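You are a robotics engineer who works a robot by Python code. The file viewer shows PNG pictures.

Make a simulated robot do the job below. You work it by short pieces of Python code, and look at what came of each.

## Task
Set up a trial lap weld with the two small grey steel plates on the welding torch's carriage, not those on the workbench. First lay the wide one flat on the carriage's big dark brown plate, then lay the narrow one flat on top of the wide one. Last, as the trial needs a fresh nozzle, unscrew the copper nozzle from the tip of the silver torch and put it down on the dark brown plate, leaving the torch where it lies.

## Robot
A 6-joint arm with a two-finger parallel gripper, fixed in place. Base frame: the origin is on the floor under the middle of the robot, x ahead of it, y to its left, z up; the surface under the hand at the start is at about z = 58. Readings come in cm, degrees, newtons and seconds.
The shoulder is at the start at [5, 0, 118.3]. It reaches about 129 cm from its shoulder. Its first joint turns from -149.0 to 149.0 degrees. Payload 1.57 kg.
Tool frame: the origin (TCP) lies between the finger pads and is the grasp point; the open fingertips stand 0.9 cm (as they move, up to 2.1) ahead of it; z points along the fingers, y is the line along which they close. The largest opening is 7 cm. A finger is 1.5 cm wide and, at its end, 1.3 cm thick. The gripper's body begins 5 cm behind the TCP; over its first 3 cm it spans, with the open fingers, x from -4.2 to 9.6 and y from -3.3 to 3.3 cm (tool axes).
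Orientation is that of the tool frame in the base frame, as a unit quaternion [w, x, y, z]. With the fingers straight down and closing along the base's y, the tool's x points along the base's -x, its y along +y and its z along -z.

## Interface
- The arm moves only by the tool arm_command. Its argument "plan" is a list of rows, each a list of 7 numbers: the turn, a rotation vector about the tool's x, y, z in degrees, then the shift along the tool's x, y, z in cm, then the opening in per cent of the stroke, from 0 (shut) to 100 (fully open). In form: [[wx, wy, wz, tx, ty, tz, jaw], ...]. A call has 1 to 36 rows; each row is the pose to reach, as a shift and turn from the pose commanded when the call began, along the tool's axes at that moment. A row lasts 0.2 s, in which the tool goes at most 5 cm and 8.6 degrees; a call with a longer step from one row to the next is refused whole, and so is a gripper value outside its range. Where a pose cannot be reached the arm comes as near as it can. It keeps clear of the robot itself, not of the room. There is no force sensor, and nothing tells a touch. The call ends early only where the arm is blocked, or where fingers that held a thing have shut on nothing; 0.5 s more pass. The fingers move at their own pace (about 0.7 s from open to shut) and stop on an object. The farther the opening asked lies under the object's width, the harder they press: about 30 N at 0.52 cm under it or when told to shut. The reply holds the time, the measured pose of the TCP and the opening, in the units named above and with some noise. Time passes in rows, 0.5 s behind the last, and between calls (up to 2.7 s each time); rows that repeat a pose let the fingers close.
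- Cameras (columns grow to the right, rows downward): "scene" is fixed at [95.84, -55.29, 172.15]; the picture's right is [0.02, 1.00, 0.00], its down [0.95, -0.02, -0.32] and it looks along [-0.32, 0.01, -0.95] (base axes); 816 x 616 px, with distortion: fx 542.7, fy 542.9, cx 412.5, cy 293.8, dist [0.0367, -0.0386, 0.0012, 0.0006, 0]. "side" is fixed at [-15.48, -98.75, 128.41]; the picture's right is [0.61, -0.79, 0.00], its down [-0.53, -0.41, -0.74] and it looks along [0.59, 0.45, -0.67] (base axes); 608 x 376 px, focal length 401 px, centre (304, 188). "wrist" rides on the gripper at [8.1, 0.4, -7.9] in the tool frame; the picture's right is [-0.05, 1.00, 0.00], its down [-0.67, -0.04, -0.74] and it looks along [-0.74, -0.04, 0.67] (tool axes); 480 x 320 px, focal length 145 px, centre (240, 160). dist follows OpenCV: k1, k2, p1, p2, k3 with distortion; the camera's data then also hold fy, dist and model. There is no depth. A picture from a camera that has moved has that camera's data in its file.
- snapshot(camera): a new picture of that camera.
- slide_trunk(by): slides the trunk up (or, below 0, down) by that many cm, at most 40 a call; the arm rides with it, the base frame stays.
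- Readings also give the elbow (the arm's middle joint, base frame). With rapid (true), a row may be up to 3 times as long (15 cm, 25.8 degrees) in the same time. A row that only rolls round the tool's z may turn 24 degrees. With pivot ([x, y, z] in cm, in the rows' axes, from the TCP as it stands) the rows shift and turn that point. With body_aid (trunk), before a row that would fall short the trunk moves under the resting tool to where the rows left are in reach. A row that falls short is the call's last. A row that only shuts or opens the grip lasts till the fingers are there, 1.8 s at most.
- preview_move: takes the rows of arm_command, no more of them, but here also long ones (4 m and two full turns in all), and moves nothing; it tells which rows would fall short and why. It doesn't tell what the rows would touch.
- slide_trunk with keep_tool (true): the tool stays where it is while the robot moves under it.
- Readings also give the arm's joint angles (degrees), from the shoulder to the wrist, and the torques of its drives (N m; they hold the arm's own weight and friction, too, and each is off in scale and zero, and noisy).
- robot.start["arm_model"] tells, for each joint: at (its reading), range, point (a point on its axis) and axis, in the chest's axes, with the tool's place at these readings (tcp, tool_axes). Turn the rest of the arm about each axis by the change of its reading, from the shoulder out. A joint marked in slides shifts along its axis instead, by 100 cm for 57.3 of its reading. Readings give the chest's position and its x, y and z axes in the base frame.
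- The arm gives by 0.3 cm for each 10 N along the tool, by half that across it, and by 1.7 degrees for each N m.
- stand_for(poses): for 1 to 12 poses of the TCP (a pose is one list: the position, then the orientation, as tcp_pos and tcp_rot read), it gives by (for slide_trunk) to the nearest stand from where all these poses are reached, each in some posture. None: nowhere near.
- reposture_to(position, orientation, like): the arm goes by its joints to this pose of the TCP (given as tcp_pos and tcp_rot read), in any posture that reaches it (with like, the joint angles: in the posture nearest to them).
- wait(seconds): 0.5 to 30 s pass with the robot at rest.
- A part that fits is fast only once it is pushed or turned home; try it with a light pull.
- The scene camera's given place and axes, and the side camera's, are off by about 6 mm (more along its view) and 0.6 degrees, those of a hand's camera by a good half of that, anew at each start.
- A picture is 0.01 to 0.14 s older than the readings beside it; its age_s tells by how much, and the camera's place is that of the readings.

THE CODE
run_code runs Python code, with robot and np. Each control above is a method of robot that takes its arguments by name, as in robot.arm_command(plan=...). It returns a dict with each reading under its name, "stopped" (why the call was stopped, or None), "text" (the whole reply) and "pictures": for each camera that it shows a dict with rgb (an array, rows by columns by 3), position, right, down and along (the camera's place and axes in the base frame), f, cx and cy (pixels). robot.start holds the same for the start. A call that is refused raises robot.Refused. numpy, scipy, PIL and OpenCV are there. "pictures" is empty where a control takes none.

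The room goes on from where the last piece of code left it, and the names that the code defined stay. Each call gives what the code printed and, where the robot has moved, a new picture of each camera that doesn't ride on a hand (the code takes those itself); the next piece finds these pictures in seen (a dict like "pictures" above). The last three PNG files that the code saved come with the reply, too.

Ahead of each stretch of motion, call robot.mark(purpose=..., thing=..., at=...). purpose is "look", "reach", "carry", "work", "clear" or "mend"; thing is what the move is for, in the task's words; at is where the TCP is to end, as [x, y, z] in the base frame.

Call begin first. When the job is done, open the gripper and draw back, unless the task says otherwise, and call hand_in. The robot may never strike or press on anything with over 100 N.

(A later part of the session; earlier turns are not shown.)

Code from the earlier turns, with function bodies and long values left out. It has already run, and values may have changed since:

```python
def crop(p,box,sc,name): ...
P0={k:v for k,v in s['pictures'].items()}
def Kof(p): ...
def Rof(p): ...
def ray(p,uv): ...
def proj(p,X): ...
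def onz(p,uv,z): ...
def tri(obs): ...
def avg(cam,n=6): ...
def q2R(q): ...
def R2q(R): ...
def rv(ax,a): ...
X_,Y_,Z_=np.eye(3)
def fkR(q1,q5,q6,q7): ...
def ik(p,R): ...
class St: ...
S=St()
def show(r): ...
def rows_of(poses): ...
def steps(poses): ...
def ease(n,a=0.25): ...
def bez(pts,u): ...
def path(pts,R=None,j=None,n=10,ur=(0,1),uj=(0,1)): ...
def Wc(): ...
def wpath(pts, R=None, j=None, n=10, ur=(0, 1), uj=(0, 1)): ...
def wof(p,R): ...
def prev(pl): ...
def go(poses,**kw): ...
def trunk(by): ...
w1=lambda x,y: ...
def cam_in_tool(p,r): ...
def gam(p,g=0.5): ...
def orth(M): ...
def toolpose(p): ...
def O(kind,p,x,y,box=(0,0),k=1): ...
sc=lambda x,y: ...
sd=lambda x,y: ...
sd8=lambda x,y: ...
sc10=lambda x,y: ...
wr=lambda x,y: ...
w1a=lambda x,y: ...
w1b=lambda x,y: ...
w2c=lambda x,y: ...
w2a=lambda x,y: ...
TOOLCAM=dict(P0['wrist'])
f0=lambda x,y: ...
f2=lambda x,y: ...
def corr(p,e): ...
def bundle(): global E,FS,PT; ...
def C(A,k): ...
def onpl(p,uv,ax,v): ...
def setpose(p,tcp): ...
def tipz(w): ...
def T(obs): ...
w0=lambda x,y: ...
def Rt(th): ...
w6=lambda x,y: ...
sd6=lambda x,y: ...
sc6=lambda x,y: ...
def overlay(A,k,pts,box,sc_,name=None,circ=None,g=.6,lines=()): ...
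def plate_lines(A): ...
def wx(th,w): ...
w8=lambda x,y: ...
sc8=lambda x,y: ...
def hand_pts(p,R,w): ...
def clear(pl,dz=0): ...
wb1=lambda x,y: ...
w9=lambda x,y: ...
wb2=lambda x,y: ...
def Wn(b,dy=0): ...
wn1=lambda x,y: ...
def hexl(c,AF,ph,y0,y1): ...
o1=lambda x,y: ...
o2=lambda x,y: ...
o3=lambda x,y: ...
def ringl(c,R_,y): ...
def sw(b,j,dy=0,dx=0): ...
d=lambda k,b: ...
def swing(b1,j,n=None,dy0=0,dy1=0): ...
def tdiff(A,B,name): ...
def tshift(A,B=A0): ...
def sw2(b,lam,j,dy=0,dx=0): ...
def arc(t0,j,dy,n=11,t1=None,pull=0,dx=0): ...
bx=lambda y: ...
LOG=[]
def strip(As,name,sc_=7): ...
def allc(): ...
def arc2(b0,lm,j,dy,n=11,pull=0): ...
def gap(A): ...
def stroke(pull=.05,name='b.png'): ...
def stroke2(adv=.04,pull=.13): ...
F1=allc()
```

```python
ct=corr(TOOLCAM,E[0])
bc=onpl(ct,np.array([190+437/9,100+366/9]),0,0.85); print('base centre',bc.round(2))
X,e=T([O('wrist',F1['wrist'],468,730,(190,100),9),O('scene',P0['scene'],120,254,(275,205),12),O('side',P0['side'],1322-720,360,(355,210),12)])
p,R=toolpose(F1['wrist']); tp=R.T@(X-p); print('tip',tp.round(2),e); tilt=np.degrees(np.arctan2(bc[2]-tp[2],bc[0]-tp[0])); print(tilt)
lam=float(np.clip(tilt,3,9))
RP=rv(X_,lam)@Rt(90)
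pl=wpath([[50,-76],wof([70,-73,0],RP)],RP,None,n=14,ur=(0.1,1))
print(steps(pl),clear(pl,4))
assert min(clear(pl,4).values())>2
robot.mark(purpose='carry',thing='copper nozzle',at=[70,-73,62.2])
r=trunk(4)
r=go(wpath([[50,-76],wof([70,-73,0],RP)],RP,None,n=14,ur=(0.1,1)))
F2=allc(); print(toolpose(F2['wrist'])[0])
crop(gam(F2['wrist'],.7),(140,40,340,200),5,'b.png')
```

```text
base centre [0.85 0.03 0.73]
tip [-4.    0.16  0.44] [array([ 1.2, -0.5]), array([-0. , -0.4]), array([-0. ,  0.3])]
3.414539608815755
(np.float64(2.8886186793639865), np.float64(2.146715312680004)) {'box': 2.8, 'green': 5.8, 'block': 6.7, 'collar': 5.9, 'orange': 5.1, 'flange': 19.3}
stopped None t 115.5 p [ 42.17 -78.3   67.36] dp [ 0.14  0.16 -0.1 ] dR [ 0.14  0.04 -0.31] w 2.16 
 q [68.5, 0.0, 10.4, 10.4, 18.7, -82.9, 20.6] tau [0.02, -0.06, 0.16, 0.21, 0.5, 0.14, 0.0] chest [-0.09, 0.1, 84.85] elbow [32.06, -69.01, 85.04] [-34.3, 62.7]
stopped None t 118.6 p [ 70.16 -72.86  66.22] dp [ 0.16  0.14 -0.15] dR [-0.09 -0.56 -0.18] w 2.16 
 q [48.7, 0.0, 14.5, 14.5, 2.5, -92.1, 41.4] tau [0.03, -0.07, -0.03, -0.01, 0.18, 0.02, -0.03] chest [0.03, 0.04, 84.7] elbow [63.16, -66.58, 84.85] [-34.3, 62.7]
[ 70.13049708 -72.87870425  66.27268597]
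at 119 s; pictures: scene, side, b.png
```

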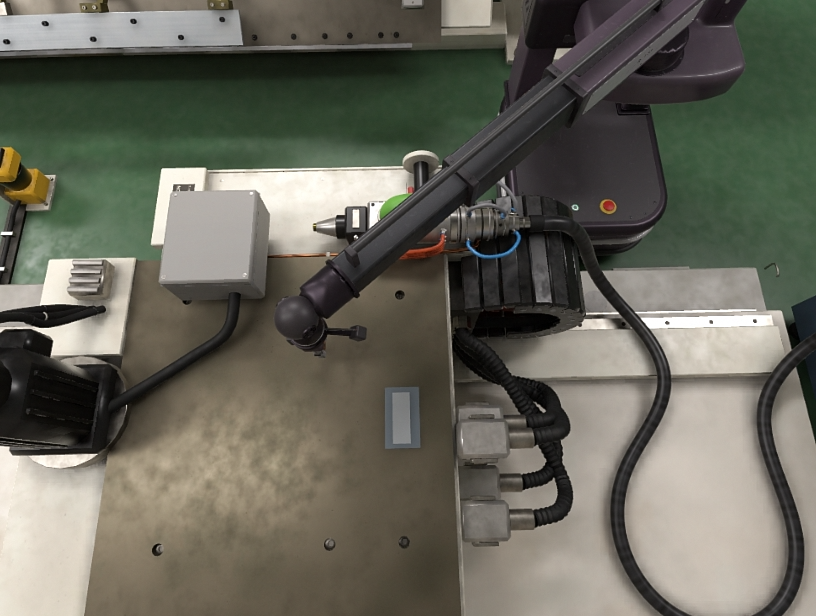

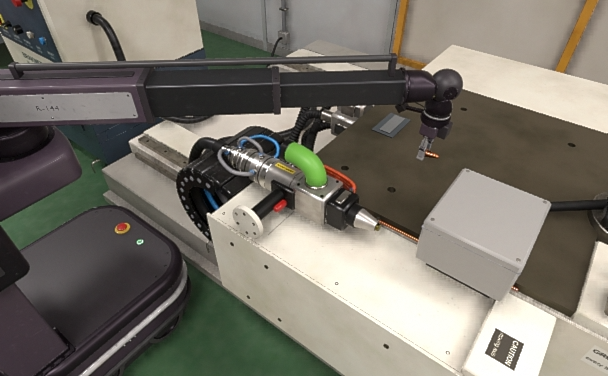

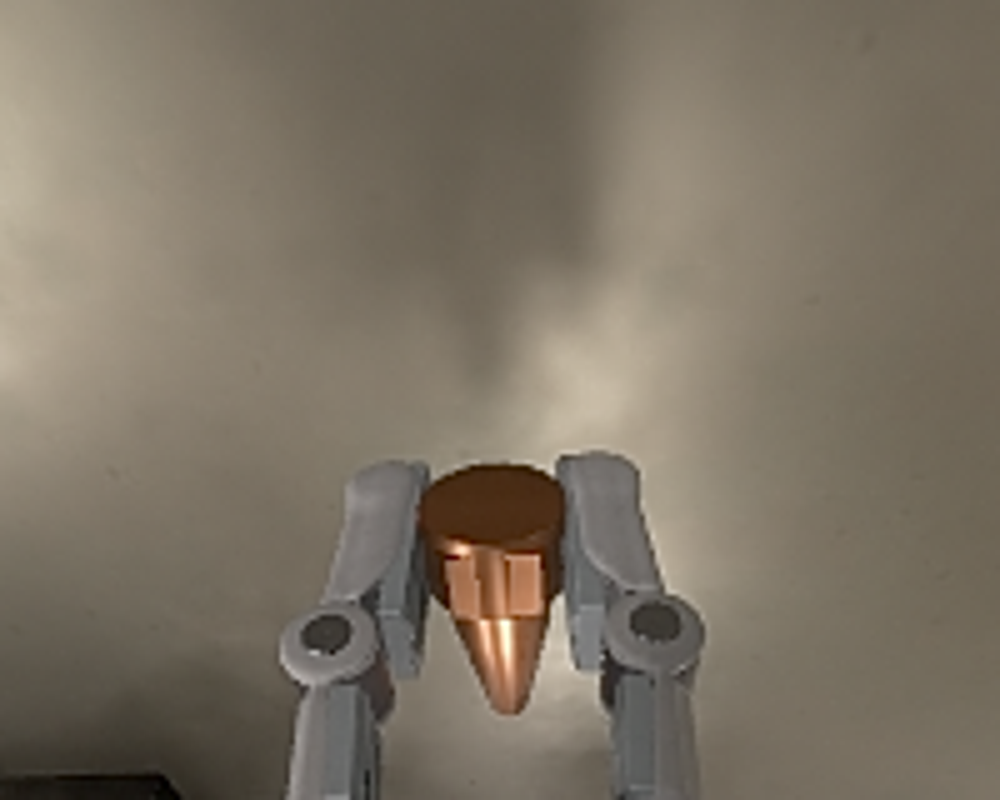

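```python
r=robot.slide_trunk(by=-4.07); S.p=S.p+[0,0,-4.07]; show(r)
robot.mark(purpose='clear',thing='copper nozzle',at=[70.1,-72.9,80])
r=go([(S.p,S.R,38),(S.p,S.R,48),(S.p,S.R,62)])
F3=allc(); print(toolpose(F3['wrist'])[0])
crop(gam(F3['wrist'],.7),(140,40,340,200),5,'b.png')
```

```text
stopped None t 119.5 p [ 70.07 -72.84  62.21] dp [ 0.07  0.16 -0.09] dR [-0.25 -0.56 -0.1 ] w 2.16 
 q [48.7, 0.0, 14.5, 14.5, 2.5, -92.1, 41.4] tau [-0.17, -0.05, -0.08, -0.32, 0.0, -0.11, -0.01] chest [-0.1, -0.05, 80.63] elbow [63.4, -66.56, 80.56] [-30.3, 66.7]
stopped None t 121.0 p [ 70.24 -72.92  62.29] dp [ 0.24  0.08 -0.01] dR [-0.09 -0.56 -0.18] w 4.35 
 q [48.7, 0.0, 14.5, 14.5, 2.5, -92.1, 41.4] tau [0.24, -0.05, -0.02, 0.05, 0.1, -0.06, -0.01] chest [-0.03, -0.03, 80.75] elbow [63.38, -66.69, 80.79] [-30.3, 66.7]
[ 70.0663215  -72.78253173  62.21769219]
at 121 s; pictures: scene, side, b.png
```

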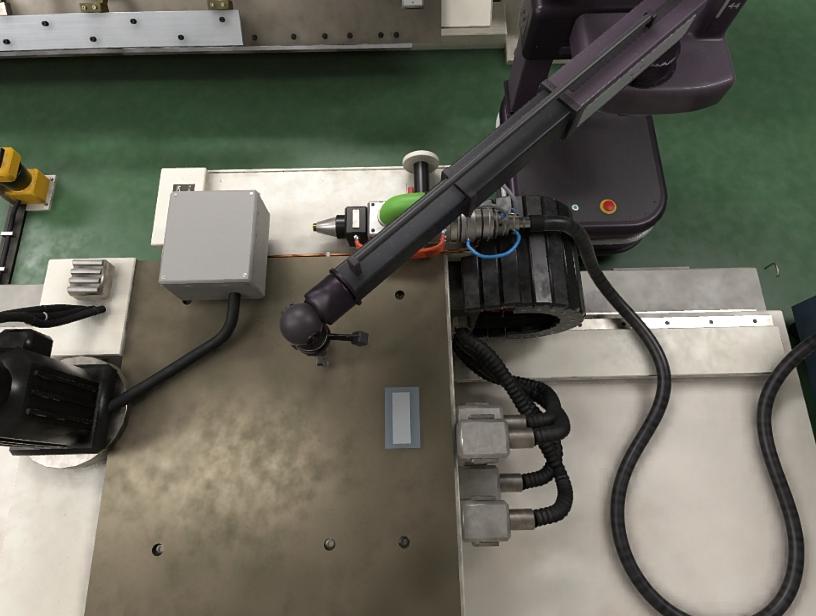

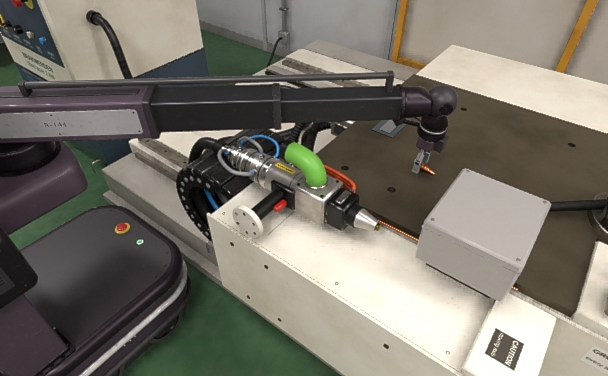

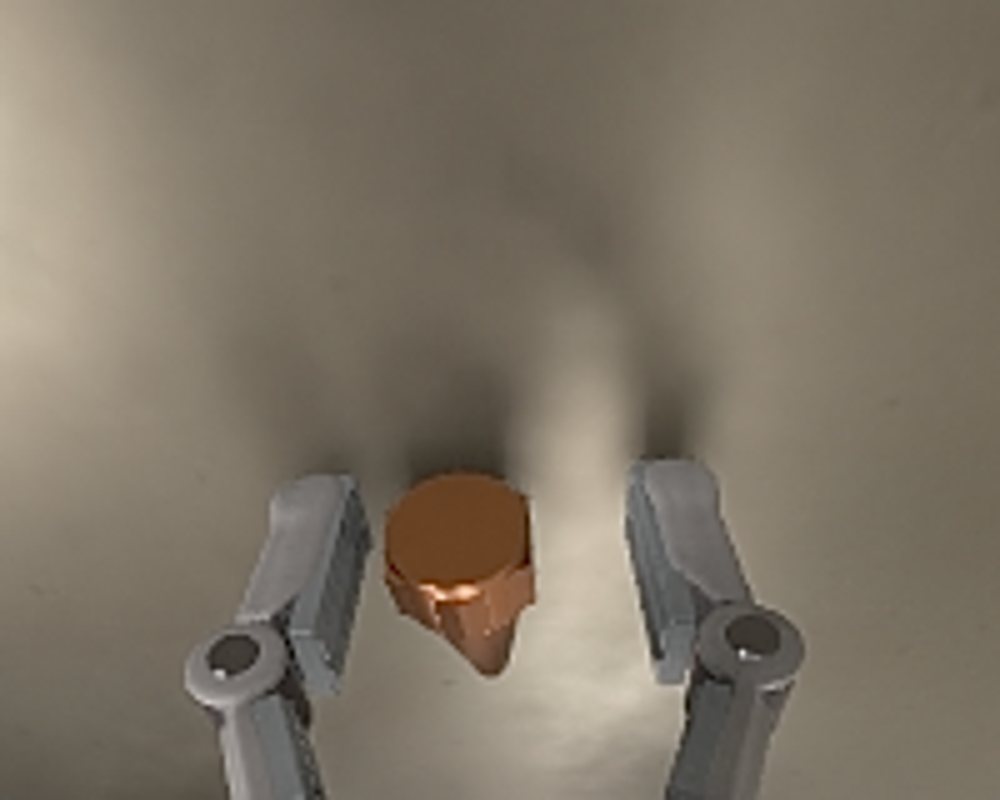

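```python
robot.mark(purpose='clear',thing='copper nozzle',at=[61,-63,80.3])
r=trunk(18)
F4=allc()
r=go(wpath([Wc()+[-9,10,0]],j=100,n=6))
F5=allc(); print(tshift(F5))
crop(np.hstack([gam(A['side'],.8)[100:260,330:470] for A in (F4,F5)]),(0,0,280,160),5,'a.png')
crop(gam(F5['scene'],.8),(270,300,470,470),5,'b.png')
```

```text
stopped None t 123.5 p [ 70.26 -72.91  80.16] dp [ 0.26  0.09 -0.14] dR [-0.17 -0.48 -0.18] w 4.35 
 q [48.7, 0.0, 14.5, 14.5, 2.5, -92.1, 41.4] tau [0.32, -0.07, -0.12, -0.09, 0.1, -0.08, 0.01] chest [0.1, -0.0, 98.66] elbow [63.59, -66.58, 98.94] [-48.3, 48.7]
stopped None t 125.2 p [ 61.18 -62.84  80.14] dp [ 0.18  0.16 -0.16] dR [ 0.15 -0.16 -0.09] w 6.98 
 q [48.8, 0.0, 10.6, 10.6, 2.5, -92.5, 41.4] tau [0.26, -0.06, 0.1, 0.14, 0.08, -0.18, 0.0] chest [0.1, -0.0, 98.65] elbow [54.23, -56.76, 98.73] [-48.3, 48.7]
[[4.36, 0.78], [-0.8, -0.35], [0.6, 0.52], [0.73, 0.28]]
at 125 s; pictures: scene, side, a.png, b.png
```

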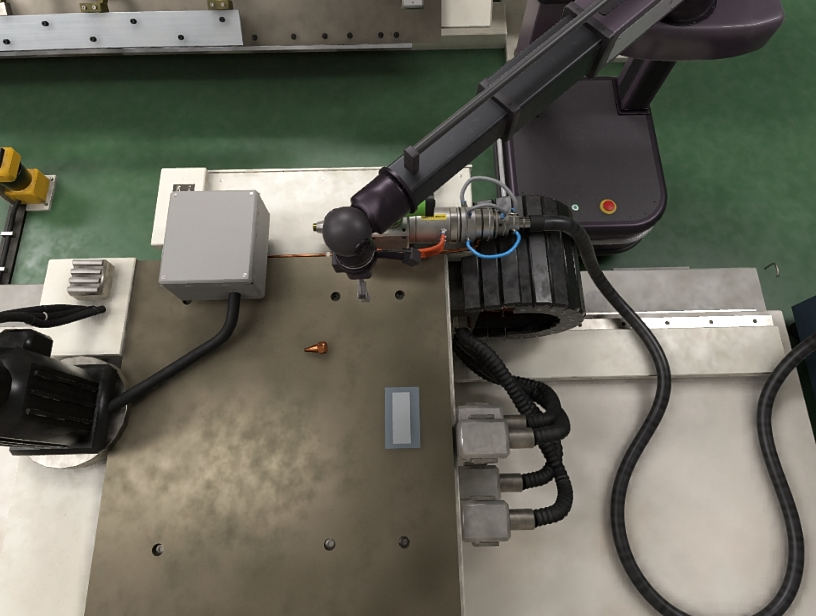

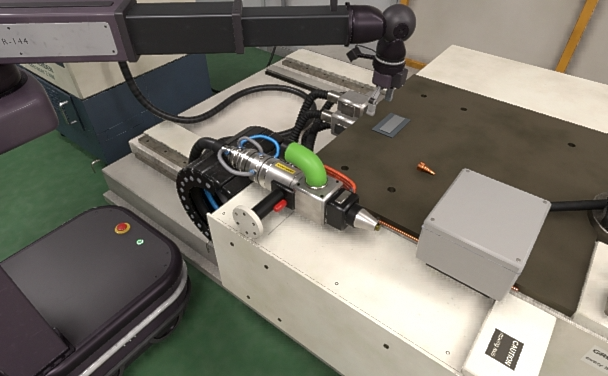

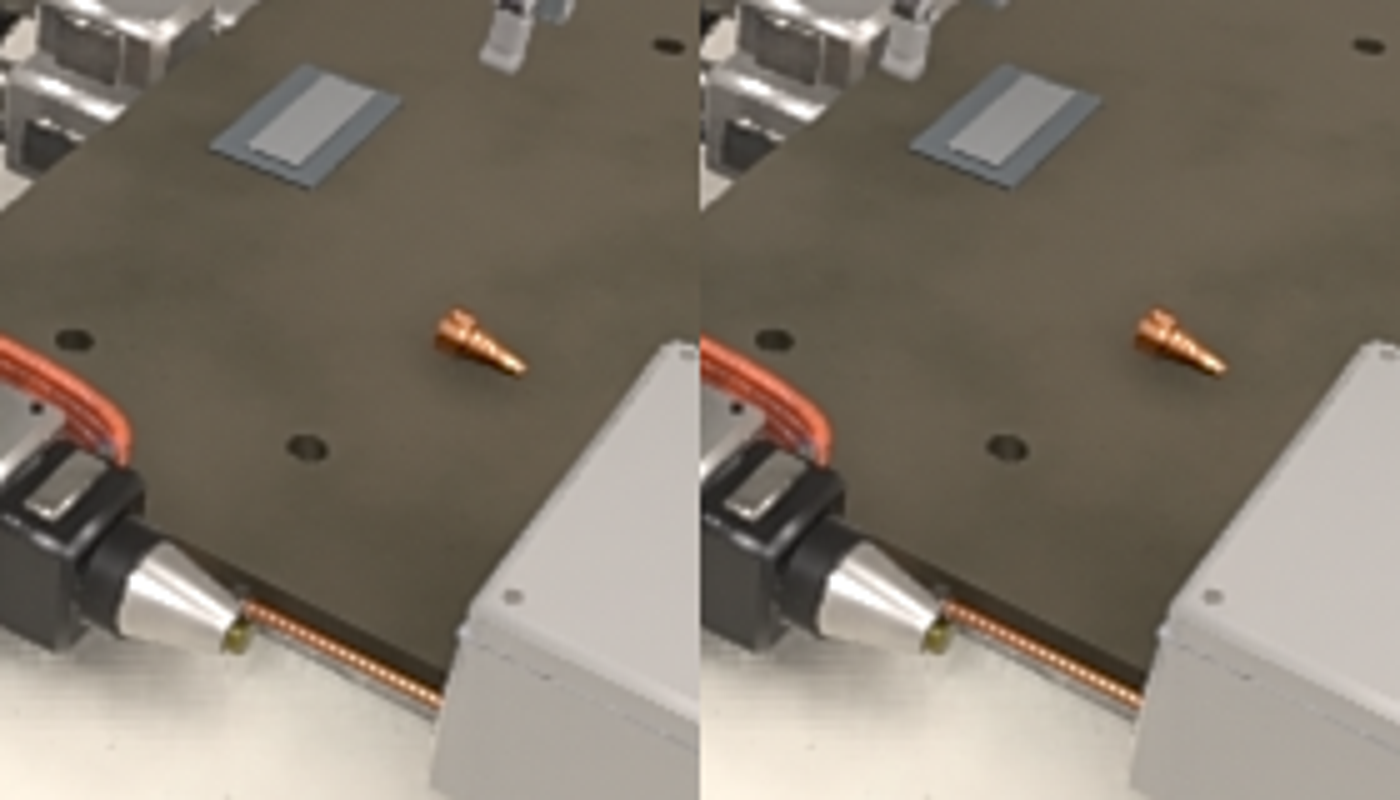

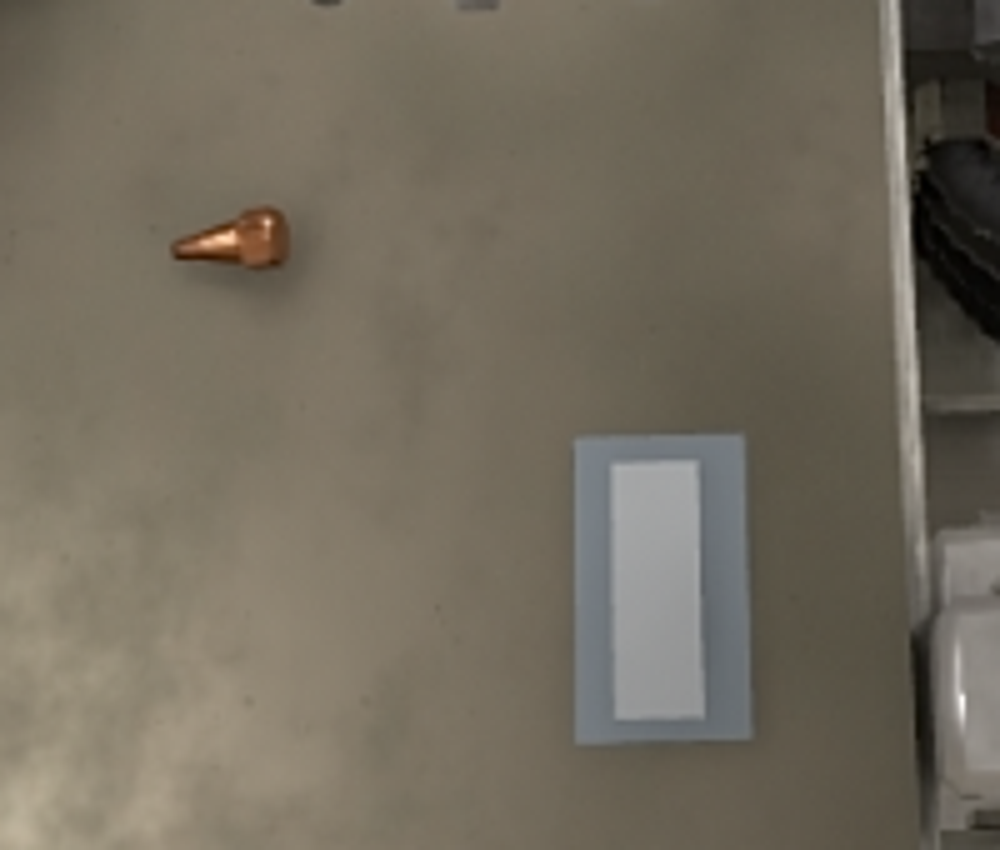

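Request:
hand_in()

```text
Handed in.
```

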